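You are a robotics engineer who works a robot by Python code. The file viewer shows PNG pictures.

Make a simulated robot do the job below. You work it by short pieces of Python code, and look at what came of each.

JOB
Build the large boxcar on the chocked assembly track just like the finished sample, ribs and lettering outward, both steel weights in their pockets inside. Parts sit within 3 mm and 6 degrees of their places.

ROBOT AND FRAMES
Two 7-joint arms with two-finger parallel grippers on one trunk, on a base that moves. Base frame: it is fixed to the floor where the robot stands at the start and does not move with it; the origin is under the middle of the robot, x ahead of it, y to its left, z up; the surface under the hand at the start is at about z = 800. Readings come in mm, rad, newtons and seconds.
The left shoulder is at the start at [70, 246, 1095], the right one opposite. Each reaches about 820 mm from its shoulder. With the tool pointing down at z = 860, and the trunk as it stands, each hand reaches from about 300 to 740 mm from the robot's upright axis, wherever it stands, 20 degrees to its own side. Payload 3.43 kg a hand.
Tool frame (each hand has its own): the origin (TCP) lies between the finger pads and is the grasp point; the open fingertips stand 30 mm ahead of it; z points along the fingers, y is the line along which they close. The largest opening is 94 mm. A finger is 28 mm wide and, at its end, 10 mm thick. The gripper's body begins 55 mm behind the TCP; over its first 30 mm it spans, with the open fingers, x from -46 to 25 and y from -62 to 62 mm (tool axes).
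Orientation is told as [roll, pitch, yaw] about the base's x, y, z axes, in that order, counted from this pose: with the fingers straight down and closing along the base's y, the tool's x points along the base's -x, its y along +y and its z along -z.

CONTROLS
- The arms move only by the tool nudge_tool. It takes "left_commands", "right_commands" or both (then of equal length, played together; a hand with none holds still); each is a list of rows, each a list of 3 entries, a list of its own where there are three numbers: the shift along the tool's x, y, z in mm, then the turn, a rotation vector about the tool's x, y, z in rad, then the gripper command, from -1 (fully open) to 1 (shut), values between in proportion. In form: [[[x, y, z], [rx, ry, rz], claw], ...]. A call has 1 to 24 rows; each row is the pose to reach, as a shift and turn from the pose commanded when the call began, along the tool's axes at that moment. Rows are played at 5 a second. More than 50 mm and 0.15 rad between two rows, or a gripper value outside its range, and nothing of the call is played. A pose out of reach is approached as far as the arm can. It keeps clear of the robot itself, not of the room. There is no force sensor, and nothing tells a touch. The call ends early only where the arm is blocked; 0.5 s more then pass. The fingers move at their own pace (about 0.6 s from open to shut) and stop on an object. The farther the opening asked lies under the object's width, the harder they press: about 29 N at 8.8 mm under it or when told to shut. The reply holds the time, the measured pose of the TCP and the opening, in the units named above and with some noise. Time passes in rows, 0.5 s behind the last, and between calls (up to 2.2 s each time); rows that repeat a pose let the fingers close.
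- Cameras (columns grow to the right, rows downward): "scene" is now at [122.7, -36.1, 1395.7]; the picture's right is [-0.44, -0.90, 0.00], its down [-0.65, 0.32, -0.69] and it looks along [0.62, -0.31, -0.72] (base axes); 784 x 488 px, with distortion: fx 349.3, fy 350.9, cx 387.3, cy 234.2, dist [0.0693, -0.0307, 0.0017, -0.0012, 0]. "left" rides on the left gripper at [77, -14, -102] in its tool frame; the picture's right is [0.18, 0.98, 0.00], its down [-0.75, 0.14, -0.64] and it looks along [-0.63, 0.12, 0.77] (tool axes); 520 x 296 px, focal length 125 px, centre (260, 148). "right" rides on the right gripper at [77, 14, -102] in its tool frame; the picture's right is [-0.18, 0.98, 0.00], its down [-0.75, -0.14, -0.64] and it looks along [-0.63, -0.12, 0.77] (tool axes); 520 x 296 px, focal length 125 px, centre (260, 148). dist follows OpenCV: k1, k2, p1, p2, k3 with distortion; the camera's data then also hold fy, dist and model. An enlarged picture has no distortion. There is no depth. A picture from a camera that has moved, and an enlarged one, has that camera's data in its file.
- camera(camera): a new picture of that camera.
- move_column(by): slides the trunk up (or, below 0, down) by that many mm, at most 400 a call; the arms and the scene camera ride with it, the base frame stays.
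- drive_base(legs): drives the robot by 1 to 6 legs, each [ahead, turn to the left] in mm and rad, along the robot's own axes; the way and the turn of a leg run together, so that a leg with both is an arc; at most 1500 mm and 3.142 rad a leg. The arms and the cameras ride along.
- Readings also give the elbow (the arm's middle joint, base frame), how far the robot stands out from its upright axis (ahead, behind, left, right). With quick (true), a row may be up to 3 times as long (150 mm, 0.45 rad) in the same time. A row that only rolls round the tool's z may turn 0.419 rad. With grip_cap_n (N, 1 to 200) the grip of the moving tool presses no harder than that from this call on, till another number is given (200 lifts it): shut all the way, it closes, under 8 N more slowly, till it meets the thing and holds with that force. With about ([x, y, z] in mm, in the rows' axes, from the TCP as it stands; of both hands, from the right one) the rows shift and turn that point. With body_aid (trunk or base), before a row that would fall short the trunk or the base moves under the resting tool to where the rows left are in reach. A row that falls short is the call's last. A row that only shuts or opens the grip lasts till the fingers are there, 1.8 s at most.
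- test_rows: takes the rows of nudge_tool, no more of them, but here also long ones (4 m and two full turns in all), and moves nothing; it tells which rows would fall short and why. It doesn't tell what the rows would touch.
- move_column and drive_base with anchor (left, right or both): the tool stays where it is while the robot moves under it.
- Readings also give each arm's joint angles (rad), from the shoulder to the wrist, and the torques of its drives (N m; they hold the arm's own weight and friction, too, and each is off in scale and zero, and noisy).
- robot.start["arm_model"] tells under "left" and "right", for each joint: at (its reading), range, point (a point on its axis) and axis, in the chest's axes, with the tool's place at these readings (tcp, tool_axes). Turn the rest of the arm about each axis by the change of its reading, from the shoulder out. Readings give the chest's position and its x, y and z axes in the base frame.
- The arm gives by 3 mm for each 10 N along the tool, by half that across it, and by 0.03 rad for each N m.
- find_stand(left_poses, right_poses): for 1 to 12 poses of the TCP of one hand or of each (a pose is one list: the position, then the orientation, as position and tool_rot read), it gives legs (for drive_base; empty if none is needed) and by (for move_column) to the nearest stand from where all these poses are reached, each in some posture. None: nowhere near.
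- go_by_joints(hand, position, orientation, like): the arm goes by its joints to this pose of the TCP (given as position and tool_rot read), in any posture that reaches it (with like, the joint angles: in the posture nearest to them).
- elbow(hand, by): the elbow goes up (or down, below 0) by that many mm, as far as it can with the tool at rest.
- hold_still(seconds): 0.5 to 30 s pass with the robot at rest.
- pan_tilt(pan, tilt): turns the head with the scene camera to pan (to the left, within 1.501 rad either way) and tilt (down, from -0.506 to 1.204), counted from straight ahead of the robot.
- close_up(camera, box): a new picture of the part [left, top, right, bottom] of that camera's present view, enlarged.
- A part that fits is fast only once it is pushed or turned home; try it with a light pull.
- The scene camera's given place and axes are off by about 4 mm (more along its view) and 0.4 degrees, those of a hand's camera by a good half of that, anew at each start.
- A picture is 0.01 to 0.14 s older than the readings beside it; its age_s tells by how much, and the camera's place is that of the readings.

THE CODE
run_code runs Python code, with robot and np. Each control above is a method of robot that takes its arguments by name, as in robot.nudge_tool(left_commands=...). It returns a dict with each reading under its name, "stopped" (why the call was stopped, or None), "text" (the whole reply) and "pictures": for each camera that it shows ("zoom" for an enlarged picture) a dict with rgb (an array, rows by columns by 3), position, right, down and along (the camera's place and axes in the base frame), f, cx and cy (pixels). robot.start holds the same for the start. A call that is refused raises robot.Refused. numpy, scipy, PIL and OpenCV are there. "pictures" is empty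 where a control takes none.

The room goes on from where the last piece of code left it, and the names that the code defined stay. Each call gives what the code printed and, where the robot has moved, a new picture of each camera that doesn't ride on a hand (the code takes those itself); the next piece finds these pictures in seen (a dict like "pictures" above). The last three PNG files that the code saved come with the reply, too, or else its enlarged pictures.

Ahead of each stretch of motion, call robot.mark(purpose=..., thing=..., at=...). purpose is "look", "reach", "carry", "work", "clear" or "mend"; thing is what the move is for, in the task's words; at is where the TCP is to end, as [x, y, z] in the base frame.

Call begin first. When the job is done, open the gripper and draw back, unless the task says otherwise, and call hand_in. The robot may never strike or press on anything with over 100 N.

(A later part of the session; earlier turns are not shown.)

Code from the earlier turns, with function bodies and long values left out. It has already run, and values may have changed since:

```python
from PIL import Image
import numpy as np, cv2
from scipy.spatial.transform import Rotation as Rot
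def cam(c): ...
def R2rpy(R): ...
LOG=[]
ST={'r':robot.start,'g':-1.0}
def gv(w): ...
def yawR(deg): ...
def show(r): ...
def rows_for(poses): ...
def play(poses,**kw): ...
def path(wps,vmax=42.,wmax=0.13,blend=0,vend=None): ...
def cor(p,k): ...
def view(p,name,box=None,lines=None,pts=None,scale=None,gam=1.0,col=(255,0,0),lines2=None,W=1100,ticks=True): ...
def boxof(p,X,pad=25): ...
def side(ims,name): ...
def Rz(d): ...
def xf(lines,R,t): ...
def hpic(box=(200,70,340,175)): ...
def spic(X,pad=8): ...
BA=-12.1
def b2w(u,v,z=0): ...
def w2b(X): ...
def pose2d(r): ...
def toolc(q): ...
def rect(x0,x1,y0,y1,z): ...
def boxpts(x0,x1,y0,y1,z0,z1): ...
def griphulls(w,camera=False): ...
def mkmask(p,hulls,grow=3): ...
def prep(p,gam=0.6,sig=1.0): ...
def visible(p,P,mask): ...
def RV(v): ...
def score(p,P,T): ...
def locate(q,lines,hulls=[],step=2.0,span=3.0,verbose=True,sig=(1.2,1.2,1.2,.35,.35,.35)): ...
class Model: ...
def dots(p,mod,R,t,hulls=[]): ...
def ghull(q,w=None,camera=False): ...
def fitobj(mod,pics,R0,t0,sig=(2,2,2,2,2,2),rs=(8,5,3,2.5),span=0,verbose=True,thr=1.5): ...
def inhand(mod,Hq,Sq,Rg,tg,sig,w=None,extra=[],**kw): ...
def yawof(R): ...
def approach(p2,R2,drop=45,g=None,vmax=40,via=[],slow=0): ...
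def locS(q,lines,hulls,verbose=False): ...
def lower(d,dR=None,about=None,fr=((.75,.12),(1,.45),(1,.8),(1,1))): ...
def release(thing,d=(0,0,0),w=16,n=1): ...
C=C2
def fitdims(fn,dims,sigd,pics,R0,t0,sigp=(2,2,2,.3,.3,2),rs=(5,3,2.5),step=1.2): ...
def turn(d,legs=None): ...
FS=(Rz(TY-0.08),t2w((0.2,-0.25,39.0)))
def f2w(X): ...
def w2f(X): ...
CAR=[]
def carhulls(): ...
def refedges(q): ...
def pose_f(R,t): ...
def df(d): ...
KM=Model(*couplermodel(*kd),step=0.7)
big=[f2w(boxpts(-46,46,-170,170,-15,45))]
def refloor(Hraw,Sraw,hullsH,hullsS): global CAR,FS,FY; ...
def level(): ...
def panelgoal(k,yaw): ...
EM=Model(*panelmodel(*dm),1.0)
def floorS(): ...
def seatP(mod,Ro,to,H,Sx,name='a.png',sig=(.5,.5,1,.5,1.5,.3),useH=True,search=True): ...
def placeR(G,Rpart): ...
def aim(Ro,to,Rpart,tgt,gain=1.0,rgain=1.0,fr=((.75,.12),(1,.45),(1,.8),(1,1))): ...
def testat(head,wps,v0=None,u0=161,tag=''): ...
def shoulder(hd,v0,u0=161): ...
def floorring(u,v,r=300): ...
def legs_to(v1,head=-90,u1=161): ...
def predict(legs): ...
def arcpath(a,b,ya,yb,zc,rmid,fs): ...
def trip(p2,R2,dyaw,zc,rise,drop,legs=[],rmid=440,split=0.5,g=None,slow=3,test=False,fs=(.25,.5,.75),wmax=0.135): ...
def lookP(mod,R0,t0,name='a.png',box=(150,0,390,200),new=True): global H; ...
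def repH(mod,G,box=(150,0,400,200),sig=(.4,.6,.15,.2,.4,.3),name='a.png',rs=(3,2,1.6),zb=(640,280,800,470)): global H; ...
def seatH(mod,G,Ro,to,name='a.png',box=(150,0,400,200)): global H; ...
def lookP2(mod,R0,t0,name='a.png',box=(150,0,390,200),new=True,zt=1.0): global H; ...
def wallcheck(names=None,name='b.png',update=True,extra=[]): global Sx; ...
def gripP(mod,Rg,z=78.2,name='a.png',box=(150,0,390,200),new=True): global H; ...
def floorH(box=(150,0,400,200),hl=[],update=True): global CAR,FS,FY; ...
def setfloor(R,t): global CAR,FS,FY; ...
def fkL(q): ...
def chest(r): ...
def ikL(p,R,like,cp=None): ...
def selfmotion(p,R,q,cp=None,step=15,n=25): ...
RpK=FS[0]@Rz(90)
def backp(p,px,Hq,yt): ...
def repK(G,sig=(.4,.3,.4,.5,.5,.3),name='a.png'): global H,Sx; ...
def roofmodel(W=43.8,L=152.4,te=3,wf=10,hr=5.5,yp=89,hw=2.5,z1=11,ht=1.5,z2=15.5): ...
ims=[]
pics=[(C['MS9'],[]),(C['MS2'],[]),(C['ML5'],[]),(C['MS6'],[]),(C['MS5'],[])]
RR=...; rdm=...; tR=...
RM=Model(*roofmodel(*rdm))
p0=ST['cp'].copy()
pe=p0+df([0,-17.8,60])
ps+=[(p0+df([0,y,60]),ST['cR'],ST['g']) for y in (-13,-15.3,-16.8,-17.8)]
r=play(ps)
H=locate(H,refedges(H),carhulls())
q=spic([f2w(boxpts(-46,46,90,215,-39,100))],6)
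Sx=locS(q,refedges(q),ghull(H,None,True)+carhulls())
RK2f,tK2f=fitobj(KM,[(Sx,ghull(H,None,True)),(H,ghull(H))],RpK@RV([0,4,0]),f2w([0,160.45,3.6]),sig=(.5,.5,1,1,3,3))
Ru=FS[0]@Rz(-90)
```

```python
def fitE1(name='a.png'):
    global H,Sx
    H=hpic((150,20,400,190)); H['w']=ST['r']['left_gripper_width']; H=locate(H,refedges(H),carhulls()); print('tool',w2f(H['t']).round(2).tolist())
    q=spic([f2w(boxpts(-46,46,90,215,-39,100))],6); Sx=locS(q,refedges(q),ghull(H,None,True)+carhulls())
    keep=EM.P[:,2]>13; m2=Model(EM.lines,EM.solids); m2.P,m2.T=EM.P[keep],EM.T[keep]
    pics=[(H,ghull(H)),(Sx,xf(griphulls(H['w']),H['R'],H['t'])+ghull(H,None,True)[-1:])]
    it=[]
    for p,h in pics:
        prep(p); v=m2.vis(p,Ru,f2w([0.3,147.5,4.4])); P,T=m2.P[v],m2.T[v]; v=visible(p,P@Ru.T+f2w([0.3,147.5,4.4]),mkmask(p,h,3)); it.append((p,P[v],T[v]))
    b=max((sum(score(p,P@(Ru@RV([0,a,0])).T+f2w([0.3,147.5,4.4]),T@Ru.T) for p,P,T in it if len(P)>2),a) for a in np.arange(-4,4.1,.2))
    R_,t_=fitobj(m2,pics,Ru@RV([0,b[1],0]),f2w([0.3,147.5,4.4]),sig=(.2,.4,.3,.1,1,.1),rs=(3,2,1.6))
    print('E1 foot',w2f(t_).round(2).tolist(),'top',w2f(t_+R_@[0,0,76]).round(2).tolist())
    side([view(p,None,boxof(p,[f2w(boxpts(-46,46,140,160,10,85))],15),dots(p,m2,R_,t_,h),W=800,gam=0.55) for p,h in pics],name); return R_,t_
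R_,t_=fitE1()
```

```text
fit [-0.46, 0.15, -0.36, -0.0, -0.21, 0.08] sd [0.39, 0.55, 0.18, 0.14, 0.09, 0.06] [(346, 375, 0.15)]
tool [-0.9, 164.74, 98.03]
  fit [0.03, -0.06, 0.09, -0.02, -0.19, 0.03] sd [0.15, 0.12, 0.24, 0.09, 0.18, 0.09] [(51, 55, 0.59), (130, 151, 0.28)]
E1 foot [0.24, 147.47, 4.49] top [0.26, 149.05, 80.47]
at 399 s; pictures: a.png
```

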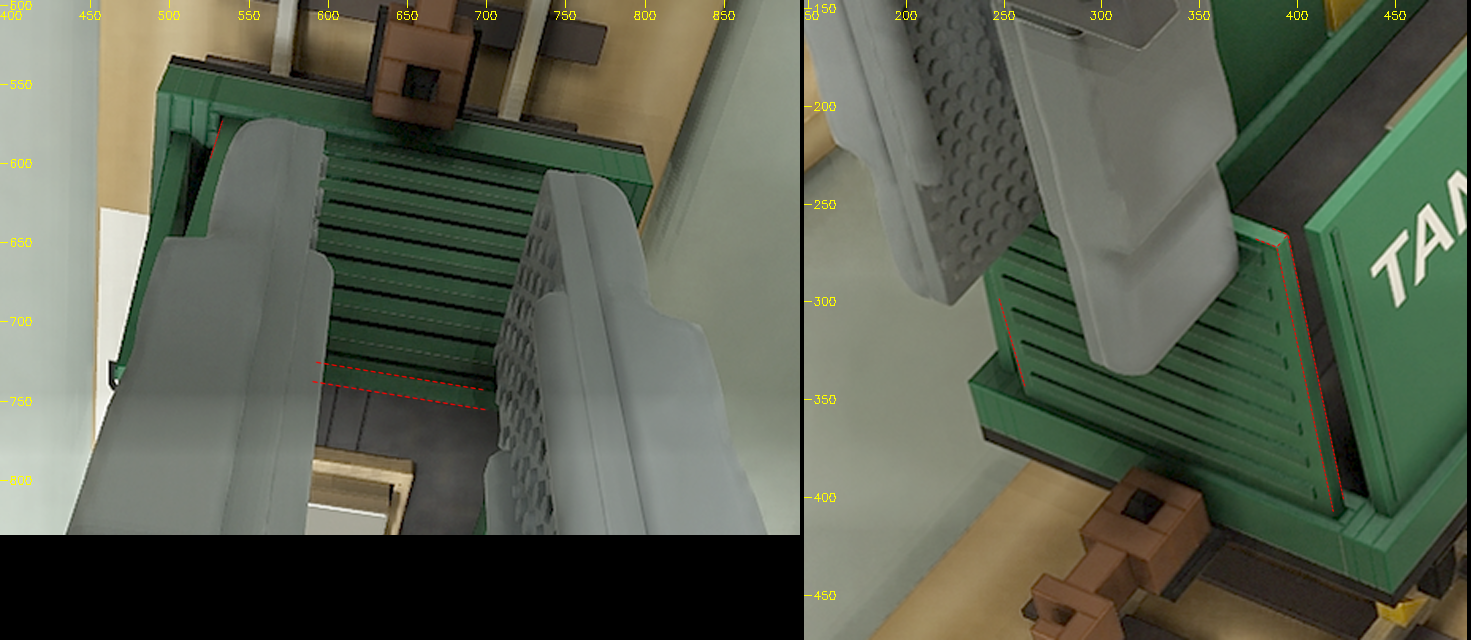

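```python
p0=ST['cp'].copy()
r=play([(p0+df([0,y,0]),ST['cR'],ST['g']) for y in (-0.9,-1.6,-1.9)])
R_,t_=fitE1()
RY=np.degrees(Rot.from_matrix(RR).as_euler('xyz')[2]); Rg=yawR(RY-90); pgr=tR+RR@[0,4,0]; pgr[2]=tR[2]-10+29.5
print(w2b(pgr))
trip(pgr+[0,0,17],Rg,0,990,0,40,[],rmid=380,test=True)
```

```text
t 399.9 stop None pos [455.2, -628.0, 953.8] rot [-0.34, -0.46, -94.77] w 25.4 base [130.1, -133.5, -1.788] chest [128.2, -133.3, 1089.9]
  q [2.662, -0.147, -0.642, 1.997, 0.803, -1.038, -0.478] tq [10.47, -3.33, -4.22, -4.94, 0.06, -0.18, -0.09] elb [298.6, -398.3, 1334.4]
  fit [0.1, -0.09, -0.94, -0.03, -0.09, -0.01] sd [0.39, 0.54, 0.18, 0.14, 0.1, 0.06] [(345, 376, 0.16)]
tool [-0.36, 163.76, 97.9]
  fit [-0.01, -0.1, 0.09, -0.01, -0.17, 0.04] sd [0.14, 0.1, 0.23, 0.09, 0.18, 0.09] [(51, 57, 0.55), (139, 152, 0.29)]
E1 foot [0.2, 147.51, 4.49] top [0.22, 147.99, 80.49]
[791.2 148.7 852.1]
way [[689.0, -396.0, 990.0], [771.0, -252.0, 990.0], [811.0, -73.0, 990.0]] -> [791. 149. 869.] legs []
every row is in reach
at 400 s; pictures: scene, a.png
```

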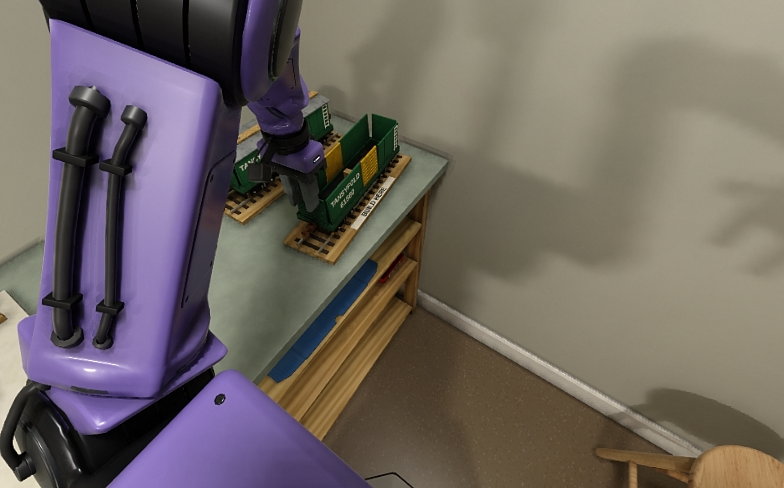

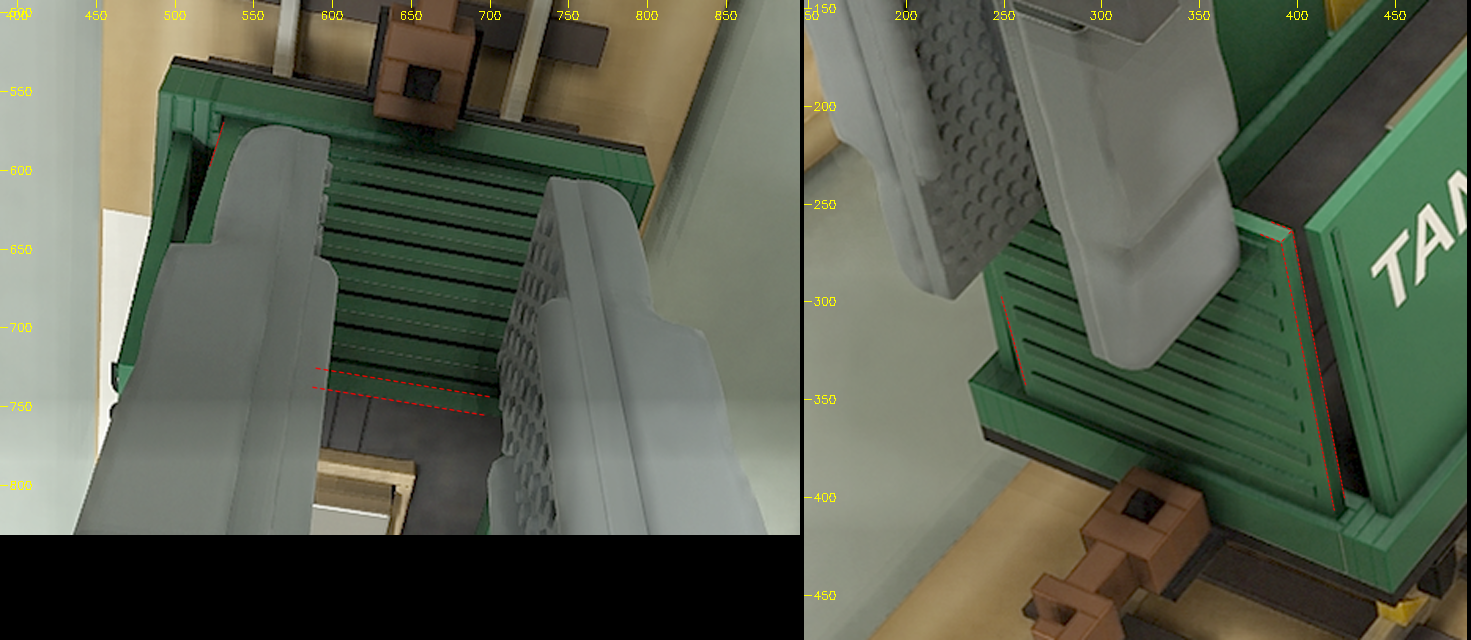

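```python
p0=ST['cp'].copy(); R0_=ST['cR']; g0=ST['g']
c,h=pose2d(ST['r']); c=np.r_[c,0]; pa_=p0+df([0,35,4]); pb_=pgr+[0,0,17]
pts=arcpath(Rz(-h)@(pa_-c),Rz(-h)@(pb_-c),yawof(R0_)-h,yawof(Rg)-h,lambda f:975-40*f,380,(.25,.5,.75))
pre=[(p0+df([0,-0.7,0]),R0_,g0),(p0+df([0,-0.7,0]),R0_,g0),(p0+df([0,1.5,0]),R0_,g0)]
sv=ST['cp']; ST['cp']=pre[-1][0]
ps=path([(pa_,None,None)]+[(Rz(h)@p+c,yawR(y+h),-1.0) for p,y in pts]+[(pb_+[0,0,35],Rg,-1.0),(pb_+[0,0,2],Rg,-1.0)],blend=0.6)
ST['cp']=sv; ps+=[(pb_,Rg,-1.0)]
print(len(ps),[w2b(p[0]).round().tolist() for p in ps])
robot.mark(purpose='reach',thing='roof',at=pgr.tolist())
allp=pre+ps
if len(allp)>24: play(allp[:12]); r=play(allp[12:])
else: r=play(allp)
H=hpic((110,0,440,200)); H['w']=r['left_gripper_width']
Rr_,tr_=fitobj(RM,[(H,ghull(H))],RR,tR,sig=(3,3,1,.1,.2,.5),span=4)
gr=H['R'].T@(tr_-H['t']); print('roof in tool',gr.round(2).tolist(),'yaw off',np.degrees(Rot.from_matrix(Rr_@RR.T@Rg@H['R'].T).as_rotvec()).round(2).tolist(),H['t']-ST['cp'])
view(H,'a.png',None,dots(H,RM,Rr_,tr_,ghull(H)),W=1300,gam=0.8)
wallcheck(update=False)
```

```text
22 [[575.0, -510.0, 954.0], [581.0, -482.0, 957.0], [608.0, -453.0, 959.0], [639.0, -425.0, 961.0], [669.0, -397.0, 964.0], [696.0, -366.0, 964.0], [718.0, -331.0, 961.0], [740.0, -296.0, 959.0], [762.0, -261.0, 956.0], [778.0, -223.0, 954.0], [787.0, -183.0, 951.0], [797.0, -143.0, 949.0], [806.0, -102.0, 947.0], [813.0, -62.0, 943.0], [810.0, -22.0, 936.0], [805.0, 19.0, 929.0], [801.0, 59.0, 921.0], [796.0, 100.0, 913.0], [792.0, 137.0, 903.0], [791.0, 149.0, 881.0], [791.0, 149.0, 871.0], [791.0, 149.0, 869.0]]
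t 402.9 stop None pos [692.4, -411.6, 959.3] rot [-0.34, -0.4, -98.26] w 93.9 base [130.1, -133.5, -1.788] chest [128.4, -133.4, 1089.7]
  q [2.71, 0.218, -1.433, 2.04, 0.81, -1.052, -1.419] tq [3.46, -10.51, -4.49, -4.7, -0.06, -0.18, -0.09] elb [415.7, -391.5, 1336.3]
t 406.0 stop None pos [806.7, -20.2, 870.8] rot [-0.17, 0.17, -101.93] w 93.9 base [130.1, -133.5, -1.788] chest [128.4, -133.2, 1090.0]
  q [2.433, 1.468, -2.271, 1.431, 1.988, -1.707, -2.393] tq [-8.37, -13.14, -9.17, 0.1, -0.08, -0.11, -0.06] elb [638.8, -308.2, 1109.1]
  fit [-0.22, 0.07, 0.75, -0.07, 0.11, -0.16] sd [0.04, 0.04, 0.08, 0.06, 0.13, 0.02] [(297, 313, 0.1)]
roof in tool [-3.88, -1.63, 37.71] yaw off [-0.23, -0.03, -0.02] [ 1.5 -0.5  2. ]
3 foot [-0.3, 147.03, 4.32] top [-0.52, 151.78, 80.17] lean in -3.58
4 foot [0.22, -147.1, 3.84] top [0.52, -151.96, 79.69] lean in -3.66
5 foot [38.21, -83.05, 3.37] top [42.75, -83.15, 79.24] lean in -3.42
6 foot [38.5, 13.28, 3.51] top [38.61, 13.23, 79.51] lean in -0.08
7 foot [39.26, 96.71, 3.14] top [34.84, 96.69, 79.01] lean in 3.33
8 foot [-38.4, -97.51, 3.44] top [-38.34, -97.26, 79.44] lean in 0.05
9 foot [-38.77, -13.28, 3.62] top [-35.15, -13.26, 79.54] lean in 2.73
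10 foot [-39.26, 83.41, 4.15] top [-34.46, 83.3, 79.99] lean in 3.62
at 406 s; pictures: scene, a.png, b.png
```

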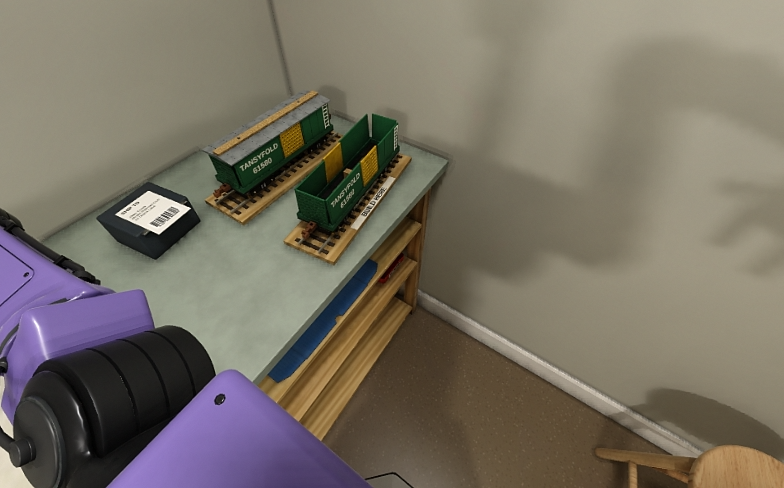

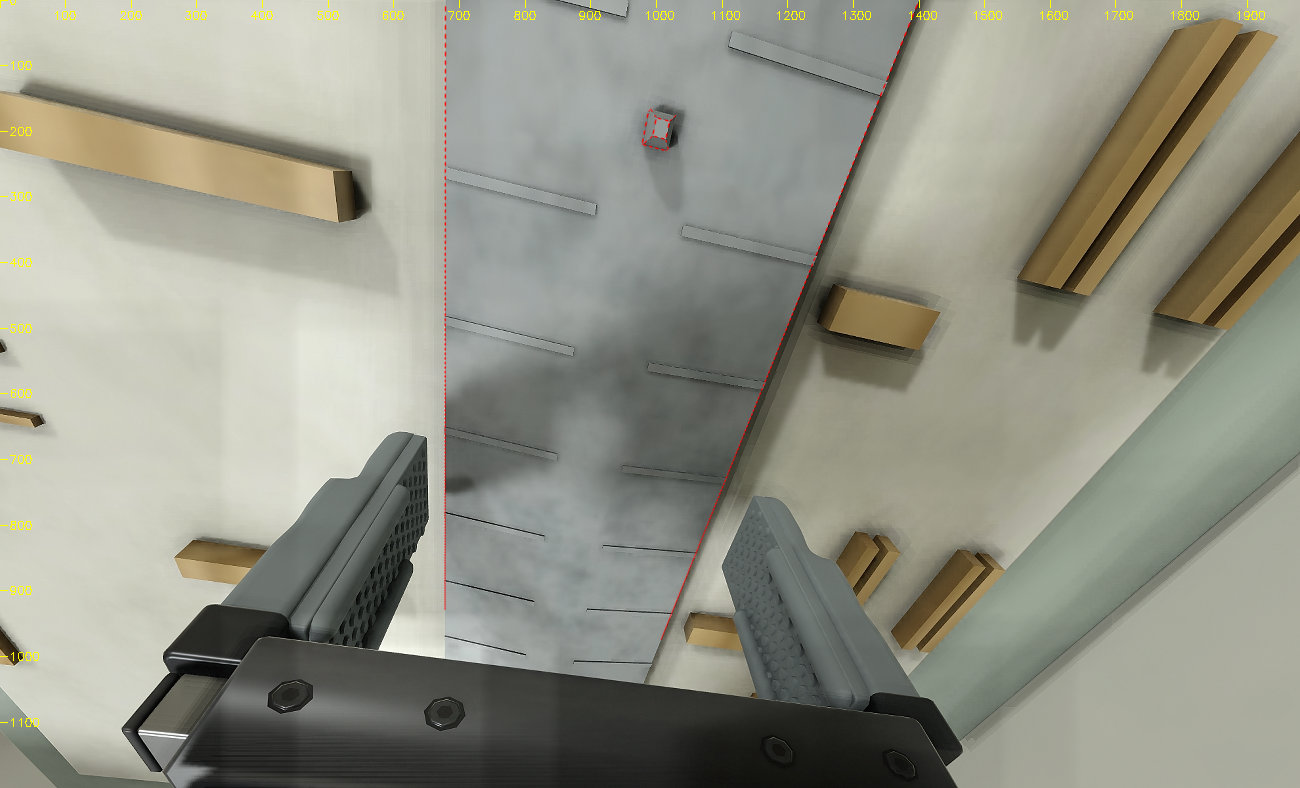

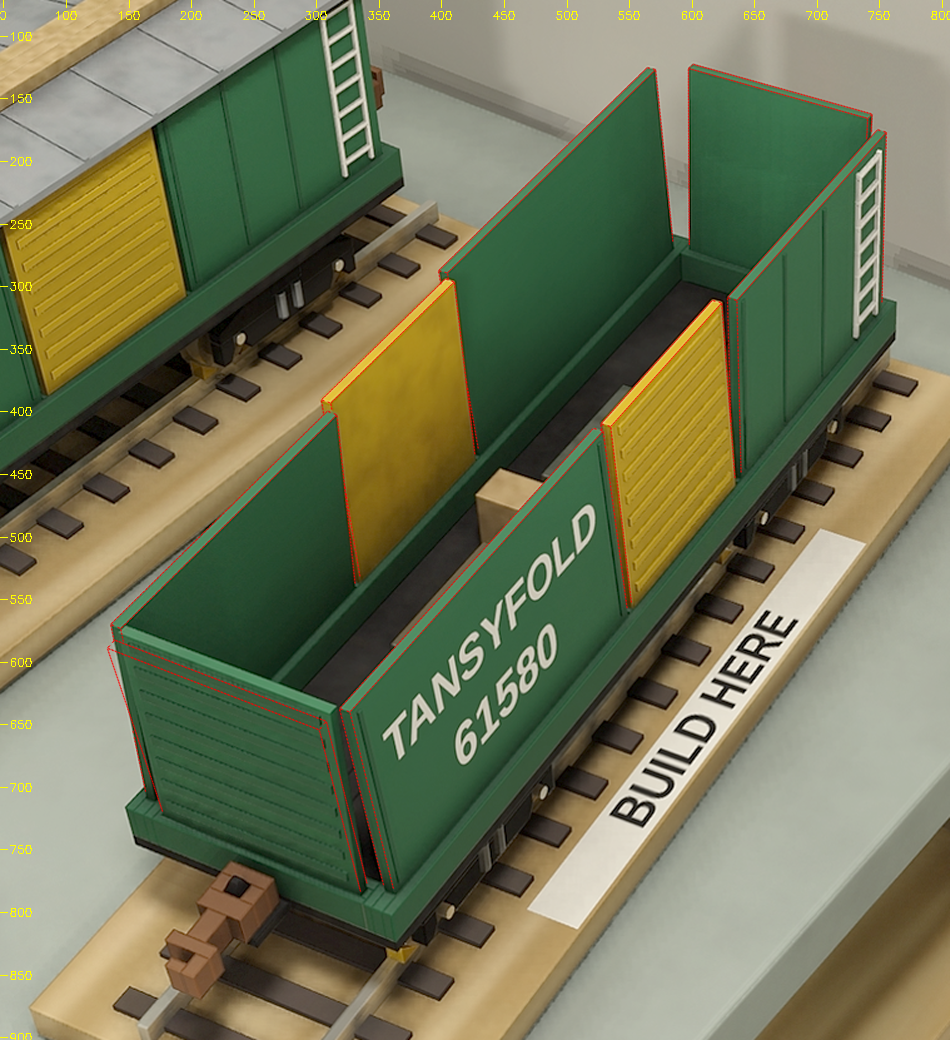

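```python
CAR[3]=(EM,Ru,f2w([0.2,147.5,4.4])); wallcheck()
r=lower(ST['cR']@np.array([0,-1.4,18.2]),fr=((.9,.15),(1,.45),(1,.8),(1,1),(1,1)))
H=hpic((110,0,440,200)); H['w']=r['left_gripper_width']
Rr_,tr_=fitobj(RM,[(H,ghull(H))],Rr_,tr_,sig=(2,2,1,.1,.2,.5),span=3)
gr=H['R'].T@(tr_-H['t']); print('roof in tool',gr.round(2).tolist(),np.degrees(Rot.from_matrix(Rr_@RR.T@Rg@H['R'].T).as_rotvec()).round(2).tolist(),H['t']-ST['cp'])
view(H,'a.png',None,dots(H,RM,Rr_,tr_,ghull(H)),W=1000,gam=0.8)
```

```text
3 foot [0.22, 147.53, 4.34] top [0.23, 146.14, 80.33] lean in 1.05
4 foot [0.22, -147.1, 3.84] top [0.52, -151.95, 79.69] lean in -3.66
5 foot [38.21, -83.05, 3.37] top [42.75, -83.15, 79.24] lean in -3.42
6 foot [38.5, 13.28, 3.5] top [38.61, 13.22, 79.5] lean in -0.08
7 foot [39.26, 96.79, 3.22] top [34.78, 96.77, 79.09] lean in 3.38
8 foot [-38.39, -97.5, 3.45] top [-38.35, -97.25, 79.45] lean in 0.03
9 foot [-38.77, -13.28, 3.62] top [-35.15, -13.26, 79.54] lean in 2.73
10 foot [-39.27, 83.39, 4.09] top [-34.42, 83.3, 79.94] lean in 3.66
t 407.4 stop None pos [804.8, -20.4, 849.5] rot [-0.17, 0.17, -101.93] w 93.9 base [130.1, -133.5, -1.788] chest [128.4, -133.3, 1090.0]
  q [2.442, 1.478, -2.232, 1.431, 1.962, -1.644, -2.424] tq [-8.36, -12.71, -9.24, 0.11, 0.0, -0.1, -0.13] elb [641.0, -305.5, 1103.1]
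  fit [0.19, 0.65, -0.19, -0.03, 0.07, 0.1] sd [0.04, 0.04, 0.09, 0.06, 0.1, 0.03] [(208, 221, 0.1)]
roof in tool [-3.38, -0.29, 18.36] [-0.28, 0.03, -0.04] [ 1.7 -0.3  0.6]
at 407 s; pictures: scene, b.png, a.png
```

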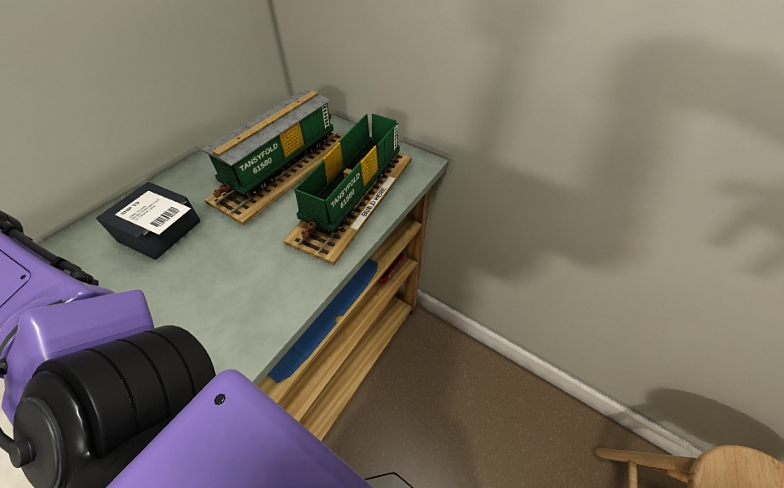

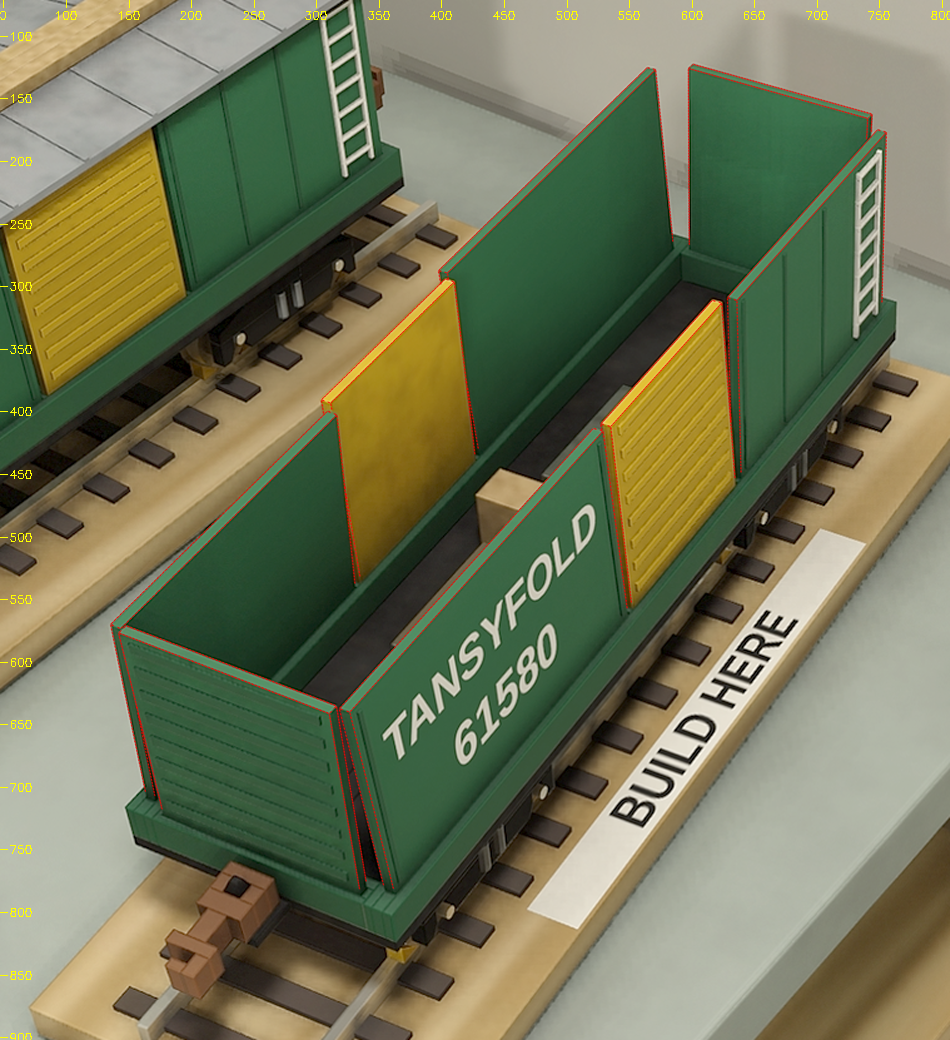

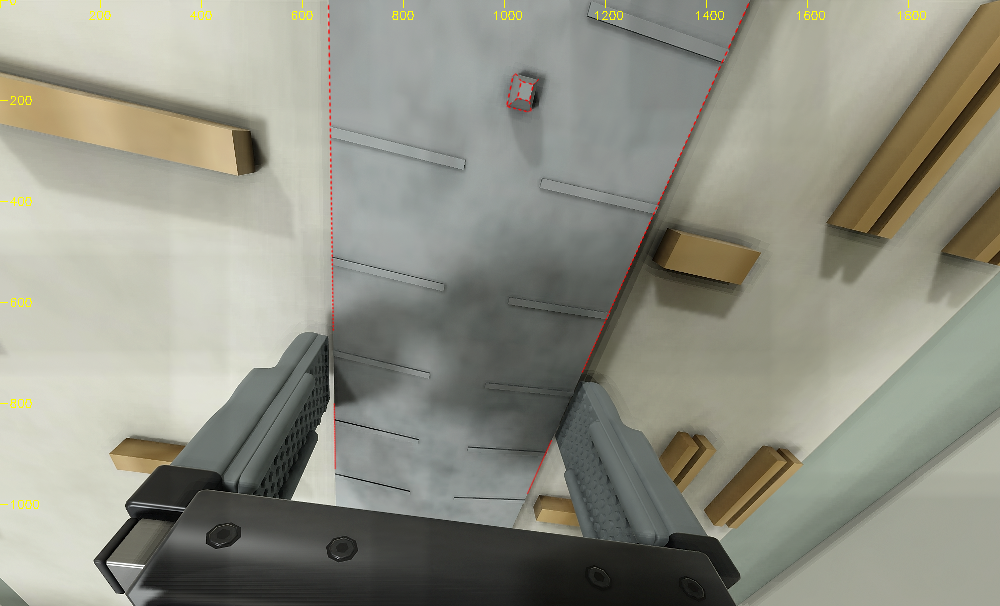

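```python
p=ST['cp']+ST['cR']@np.array([0,-0.2,0]); r=play([(p,ST['cR'],gv(90)),(p,ST['cR'],1.0)])
H=hpic((110,0,440,200)); H['w']=r['left_gripper_width']
GR=inhand(RM,H,None,H['R'].T@Rr_,(-3.4,0,18.4),sig=(1,1,1,.5,.5,.5),rs=(5,3,2))
view(H,'a.png',None,dots(H,RM,H['R']@GR[0],H['t']+H['R']@GR[1],ghull(H)),W=1000,gam=0.8)
print(np.degrees(Rot.from_matrix(Rg@GR[0]@RR.T).as_rotvec()))
wps=[(ST['cp']+[0,0,55],None,None),(b2w(815,-70,1010),None,None),(b2w(785,-270,1090),yawR(-99),None),(b2w(713,-436,1120),yawR(-97),None)]
ps=path(wps,blend=0.8,vmax=38); print(len(ps),robot.test_rows(left_commands=rows_for(ps[:24]))['text'])
```

```text
t 409.0 stop None pos [804.5, -19.9, 849.4] rot [-0.17, 0.17, -101.93] w 87.1 base [130.1, -133.5, -1.788] chest [128.6, -133.2, 1090.0]
  q [2.442, 1.48, -2.232, 1.433, 1.962, -1.644, -2.424] tq [-8.93, -13.06, -10.01, 0.04, 0.01, -0.21, -0.08] elb [641.0, -305.5, 1103.1]
  fit [-0.08, 0.06, 0.44, -0.02, 0.17, 0.01] sd [0.06, 0.07, 0.11, 0.08, 0.2, 0.03] [(174, 209, 0.09)]
  in hand [-3.34, -0.09, 17.96] [-0.02, 0.17, 0.01]
[-0.3  0.2 -0. ]
21 every row is in reach
at 409 s; pictures: scene, a.png
```

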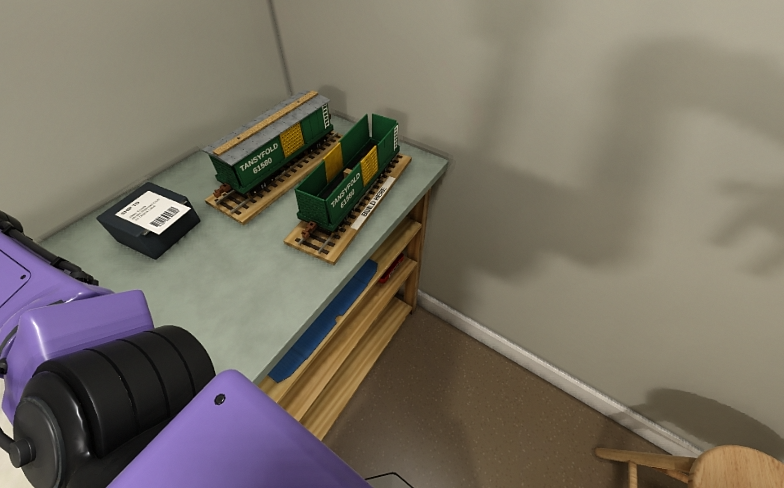

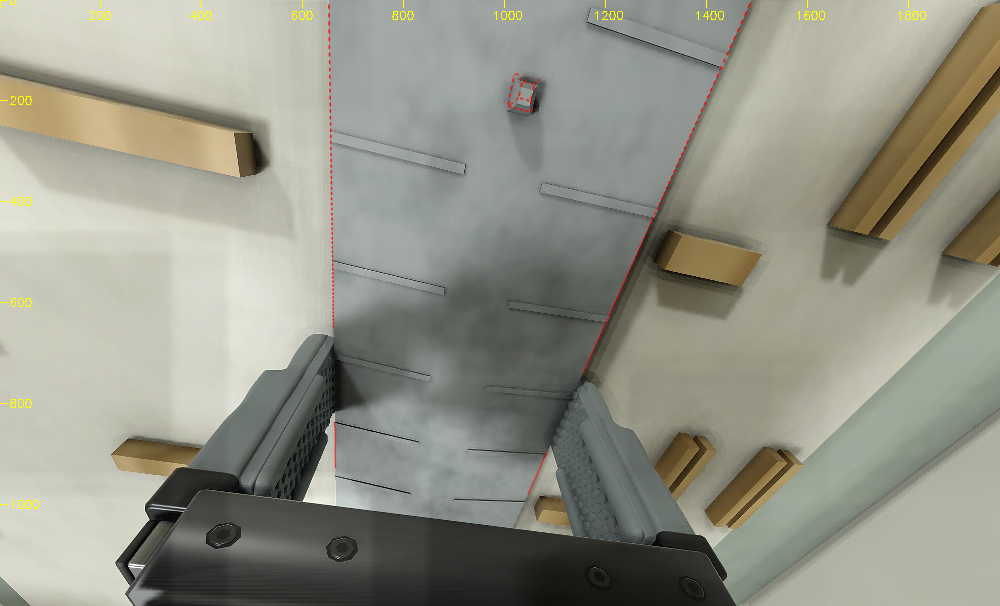

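```python
pgR=f2w([0,0,83])+[0,0,18]
robot.mark(purpose='carry',thing='roof',at=pgR.tolist())
r=play(ps)
H=hpic((110,0,440,200)); H['w']=r['left_gripper_width']
GR=inhand(RM,H,None,*GR,sig=(1,1,1,1,.5,.5),rs=(5,3,2))
Ro,to=H['R']@GR[0],H['t']+H['R']@GR[1]
Sx=spic(RM.hulls(Ro,to),12); view(Sx,'a.png',W=1400,gam=0.6)
```

```text
t 413.7 stop None pos [607.9, -576.3, 1121.1] rot [-0.06, -0.11, -96.94] w 87.1 base [130.1, -133.5, -1.788] chest [128.8, -133.9, 1089.4]
  q [2.138, -0.145, -1.71, 1.663, 1.719, -2.126, -0.777] tq [12.07, -4.29, -8.64, -3.18, 0.07, -0.22, -0.12] elb [288.2, -489.1, 1250.5]
  fit [0.04, -0.05, 0.04, -0.0, 0.07, 0.02] sd [0.07, 0.1, 0.12, 0.11, 0.19, 0.04] [(154, 209, 0.14)]
  in hand [-3.4, -0.05, 17.92] [-0.0, 0.07, 0.02]
at 414 s; pictures: scene, a.png
```

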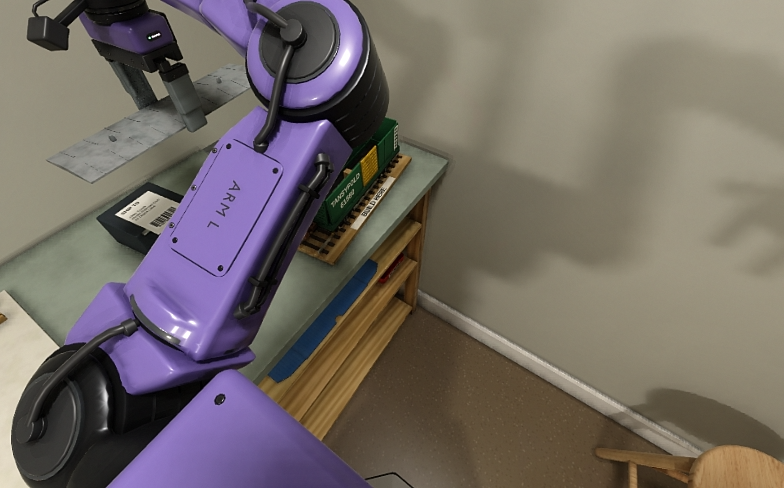

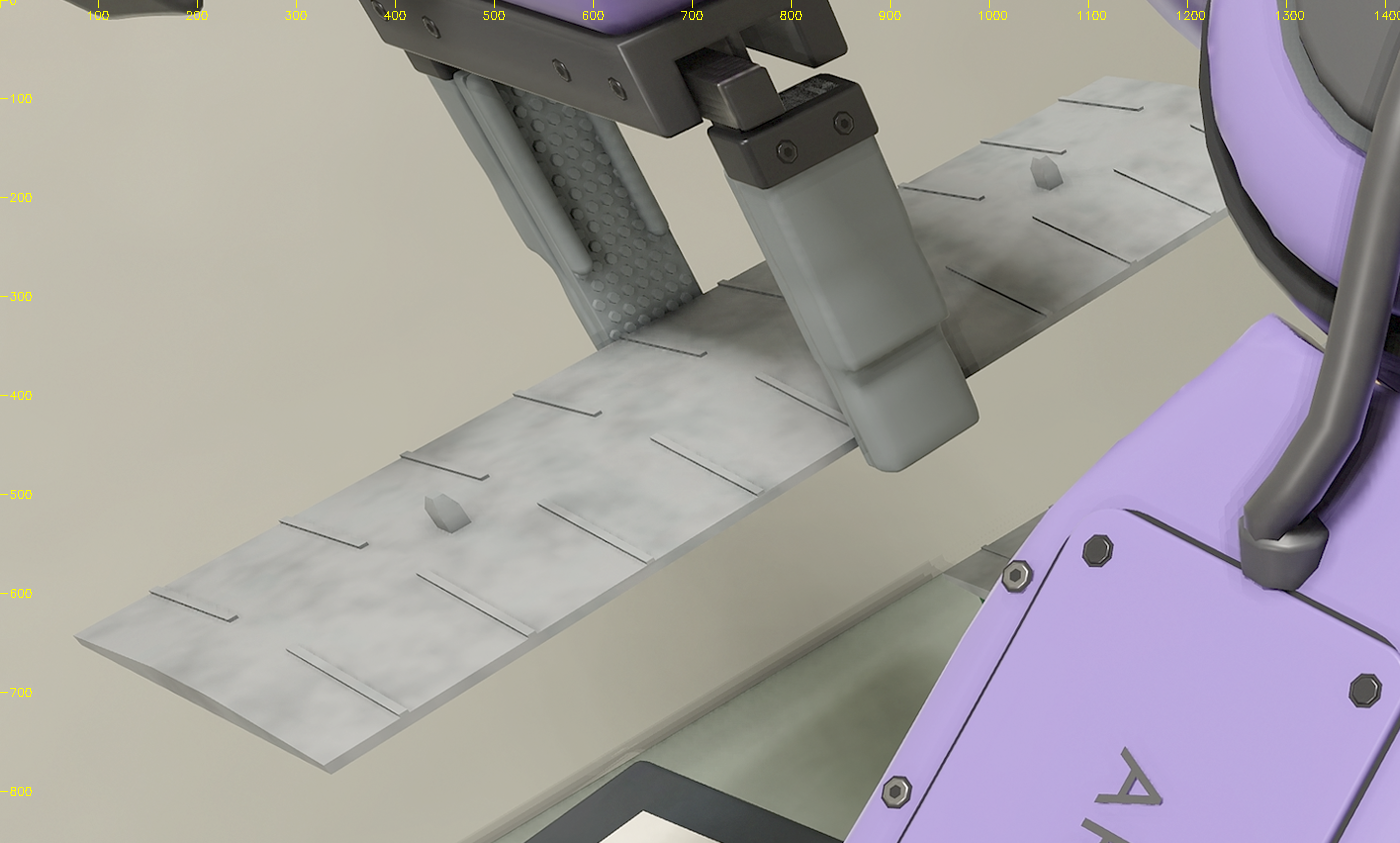

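```python
r=robot.elbow(hand='left',by=130); ST['r']=r; LOG.append(r); show(r); print(np.array(r['left_position'])-ST['cp'])
r=turn(0,legs_to(-235))
RpR=FS[0]@RV([0.1,0,0]); Rg2=placeR(GR,RpR); print(np.degrees(R2rpy(Rg2)))
pg2=f2w([0,0,82.5+16])-Rg2@GR[1]
wps=[(pg2+[0,0,50],Rg2,None),(pg2,Rg2,None),(pg2-[0,0,16],Rg2,None)]
print(w2b(ST['cp']),w2b(pg2),robot.test_rows(left_commands=rows_for(path(wps,blend=0.6)))['text'])
```

```text
t 415.4 stop None pos [607.8, -576.7, 1120.9] rot [-0.06, -0.11, -96.94] w 87.1 base [130.1, -133.5, -1.788] chest [128.1, -134.7, 1087.9]
  q [2.883, 0.017, -1.019, 1.662, 0.689, -1.588, -0.494] tq [7.26, -8.67, -3.29, -7.0, 0.09, -0.31, -0.12] elb [364.3, -347.1, 1365.2]
[ 2.  -0.9  0.9]
t 416.9 stop None pos [583.8, -695.5, 1122.7] rot [-0.06, -0.4, -96.54] w 87.1 base [104.4, -262.0, -1.778] chest [101.7, -258.9, 1088.9]
  q [2.882, 0.017, -1.021, 1.662, 0.693, -1.59, -0.494] tq [7.43, -8.82, -2.66, -6.72, 0.08, -0.09, -0.12] elb [338.1, -474.3, 1365.2]
  bench u,v [ 153.7 -231.8] heading -89.82
  reading - aim [0.6 0.3 2.7]
[  0.    0.2 -95.4]
[ 716.6 -557.7 1122.7] [ 595.9 -679.1  972.3] every row is in reach
at 417 s; pictures: scene
```

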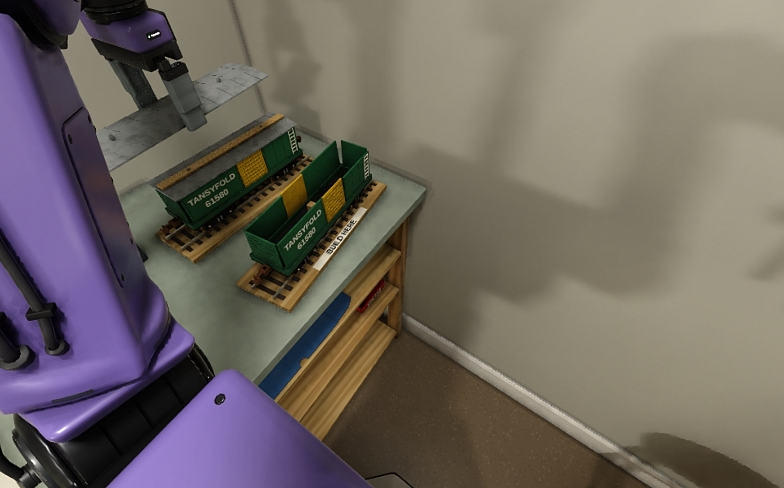

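```python
Hq=cor(cam('left'),'L'); Hq['t'],Hq['R']=toolc(Hq); hl=ghull(Hq,None,True)+RM.hulls(Hq['R']@GR[0],Hq['t']+Hq['R']@GR[1])
refloor(None,spic(big,10),[],hl); wallcheck(extra=hl)
RpR=FS[0]@RV([0.1,0,0]); Rg2=placeR(GR,RpR); pg2=f2w([0,0,82.5+16])-Rg2@GR[1]
r=approach(pg2,Rg2,drop=50,slow=3,vmax=36)
def repR(G,name='a.png',sig=(2,2,1.2,.15,.15,.3)):
    global H,Sx
    H=hpic((110,0,440,200)); H['w']=ST['r']['left_gripper_width']
    G=inhand(RM,H,None,*G,sig=(.5,.5,.5,.5,.5,.3),rs=(4,3,2))
    Ro,to=H['R']@G[0],H['t']+H['R']@G[1]; print('by arm',*pose_f(Ro,to))
    hl=ghull(H,None,True); rh=[np.vstack([h_,h_-[0,0,3]]) for h_ in RM.hulls(Ro,to)]
    q=spic([f2w(boxpts(-46,46,-170,170,-39,115))]+list(big),8); Sx=locS(q,refedges(q),hl+carhulls()+rh)
    Ro,to=fitobj(RM,[(Sx,hl)],Ro,to,sig=sig,rs=(7,5,3,2),span=3)
    print('ROOF',*pose_f(Ro,to),'ends',[w2f(to+Ro@[0,s*152.7,0]).round(2).tolist() for s in (-1,1)])
    L2=[]
    for i in (3,8,9,10): L2+=list(dots(Sx,CAR[i][0],CAR[i][1],CAR[i][2],hl+rh))
    view(Sx,name,boxof(Sx,[f2w(boxpts(-46,46,-170,170,-5,105))],10),dots(Sx,RM,Ro,to,hl),W=1400,gam=0.6,lines2=L2)
    return G,Ro,to
GR,Ro,to=repR(GR)
```

```text
fit [0.06, -0.01, 0.01, -0.01, 0.0, -0.03] sd [0.07, 0.09, 0.05, 0.03, 0.03, 0.04] [(220, 244, 0.32)]
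floor on track [0.27, 0.39, 39.15] -0.44
3 foot [0.27, 147.59, 4.03] top [0.26, 145.86, 80.01] lean in 1.31
4 foot [0.04, -147.14, 4.05] top [0.3, -152.15, 79.89] lean in -3.78
5 foot [38.19, -83.25, 3.49] top [42.57, -83.34, 79.36] lean in -3.31
6 foot [38.5, 13.39, 3.82] top [38.3, 13.3, 79.82] lean in 0.15
7 foot [39.24, 96.71, 3.37] top [34.66, 96.72, 79.23] lean in 3.46
8 foot [-38.38, -97.57, 3.77] top [-38.55, -97.41, 79.77] lean in -0.13
9 foot [-38.75, -13.2, 4.1] top [-35.49, -13.14, 80.03] lean in 2.46
10 foot [-39.24, 83.26, 4.6] top [-34.85, 83.21, 80.47] lean in 3.31
t 419.3 stop None pos [440.5, -790.2, 972.6] rot [0.17, 0.34, -95.57] w 87.1 base [104.4, -262.0, -1.778] chest [101.0, -261.4, 1089.6]
  q [2.569, -0.136, -0.688, 1.815, 0.853, -1.18, -0.428] tq [12.32, -3.8, -5.06, -5.67, -0.02, -0.16, -0.11] elb [271.4, -547.7, 1319.5]
  fit [-0.02, -0.01, -0.05, -0.0, 0.03, 0.02] sd [0.06, 0.09, 0.11, 0.09, 0.17, 0.03] [(169, 209, 0.06)]
  in hand [-3.41, -0.07, 17.97] [-0.0, 0.03, 0.02]
by arm [0.44, -2.79, 97.0] [0.29, -0.1, -0.03]
  fit [-0.31, 0.06, 0.76, 0.11, -0.16, 0.11] sd [0.28, 0.26, 0.34, 0.06, 0.07, 0.04] [(695, 760, 0.12)]
ROOF [0.14, -2.73, 97.76] [0.4, -0.26, 0.08] ends [[0.34, -155.42, 96.71], [-0.07, 149.97, 98.81]]
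at 419 s; pictures: scene, b.png, a.png
```

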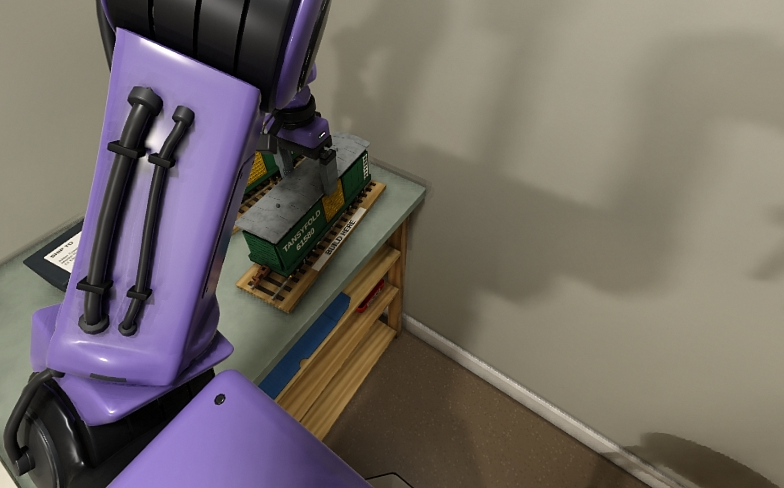

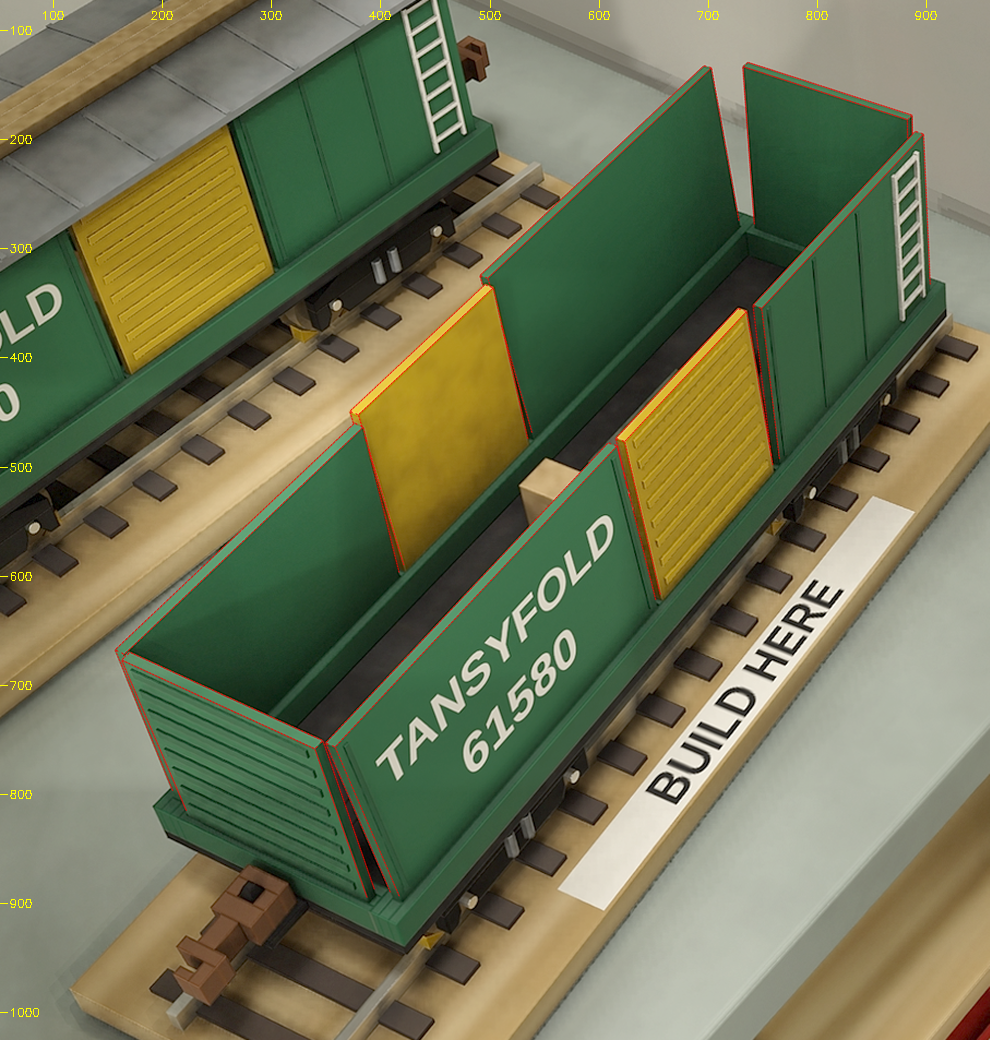

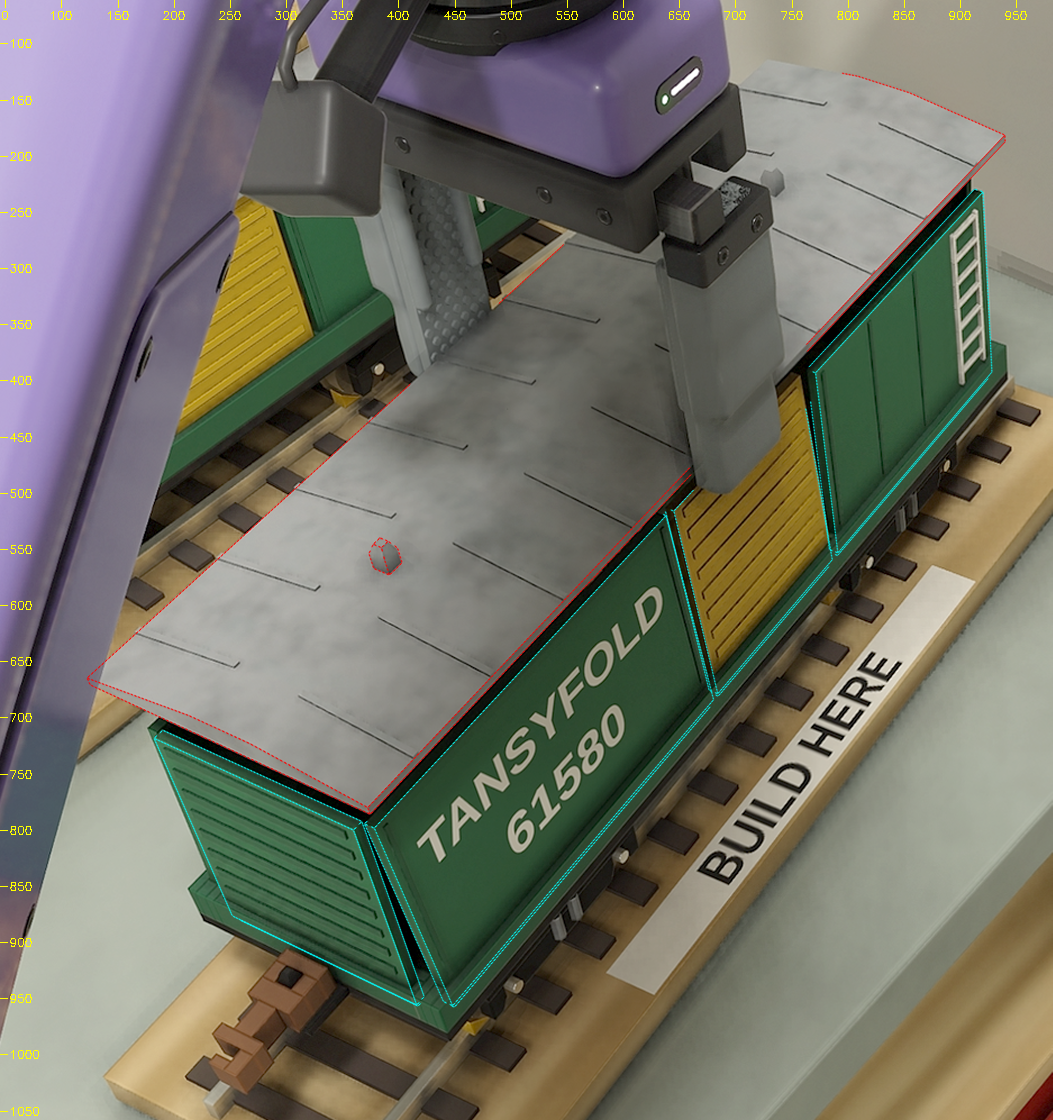

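```python
r=aim(Ro,to,RpR,[0,0,90.5],0.85,0.6,fr=((.9,.1),(1,.45),(1,.8),(1,1)))
GR,Ro,to=repR(GR)
```

```text
t 420.5 stop None pos [441.6, -788.6, 965.2] rot [-0.34, 0.06, -95.51] w 87.1 base [104.4, -262.0, -1.778] chest [101.1, -261.4, 1089.3]
  q [2.557, -0.141, -0.696, 1.831, 0.881, -1.166, -0.461] tq [12.51, -3.82, -5.05, -4.98, 0.03, -0.18, -0.13] elb [270.1, -552.1, 1316.8]
  fit [0.0, 0.0, 0.0, 0.0, 0.01, 0.0] sd [0.06, 0.09, 0.12, 0.1, 0.17, 0.04] [(165, 209, 0.06)]
  in hand [-3.41, -0.06, 17.97] [0.0, 0.01, 0.0]
by arm [1.11, -1.44, 89.78] [0.09, 0.33, -0.09]
  fit [-0.82, 1.02, 0.23, 0.06, -0.14, 0.14] sd [0.29, 0.26, 0.35, 0.06, 0.07, 0.05] [(707, 763, 0.1)]
ROOF [0.29, -0.42, 90.01] [0.15, 0.19, 0.05] ends [[0.43, -153.12, 89.61], [0.15, 152.28, 90.42]]
at 421 s; pictures: scene, a.png
```

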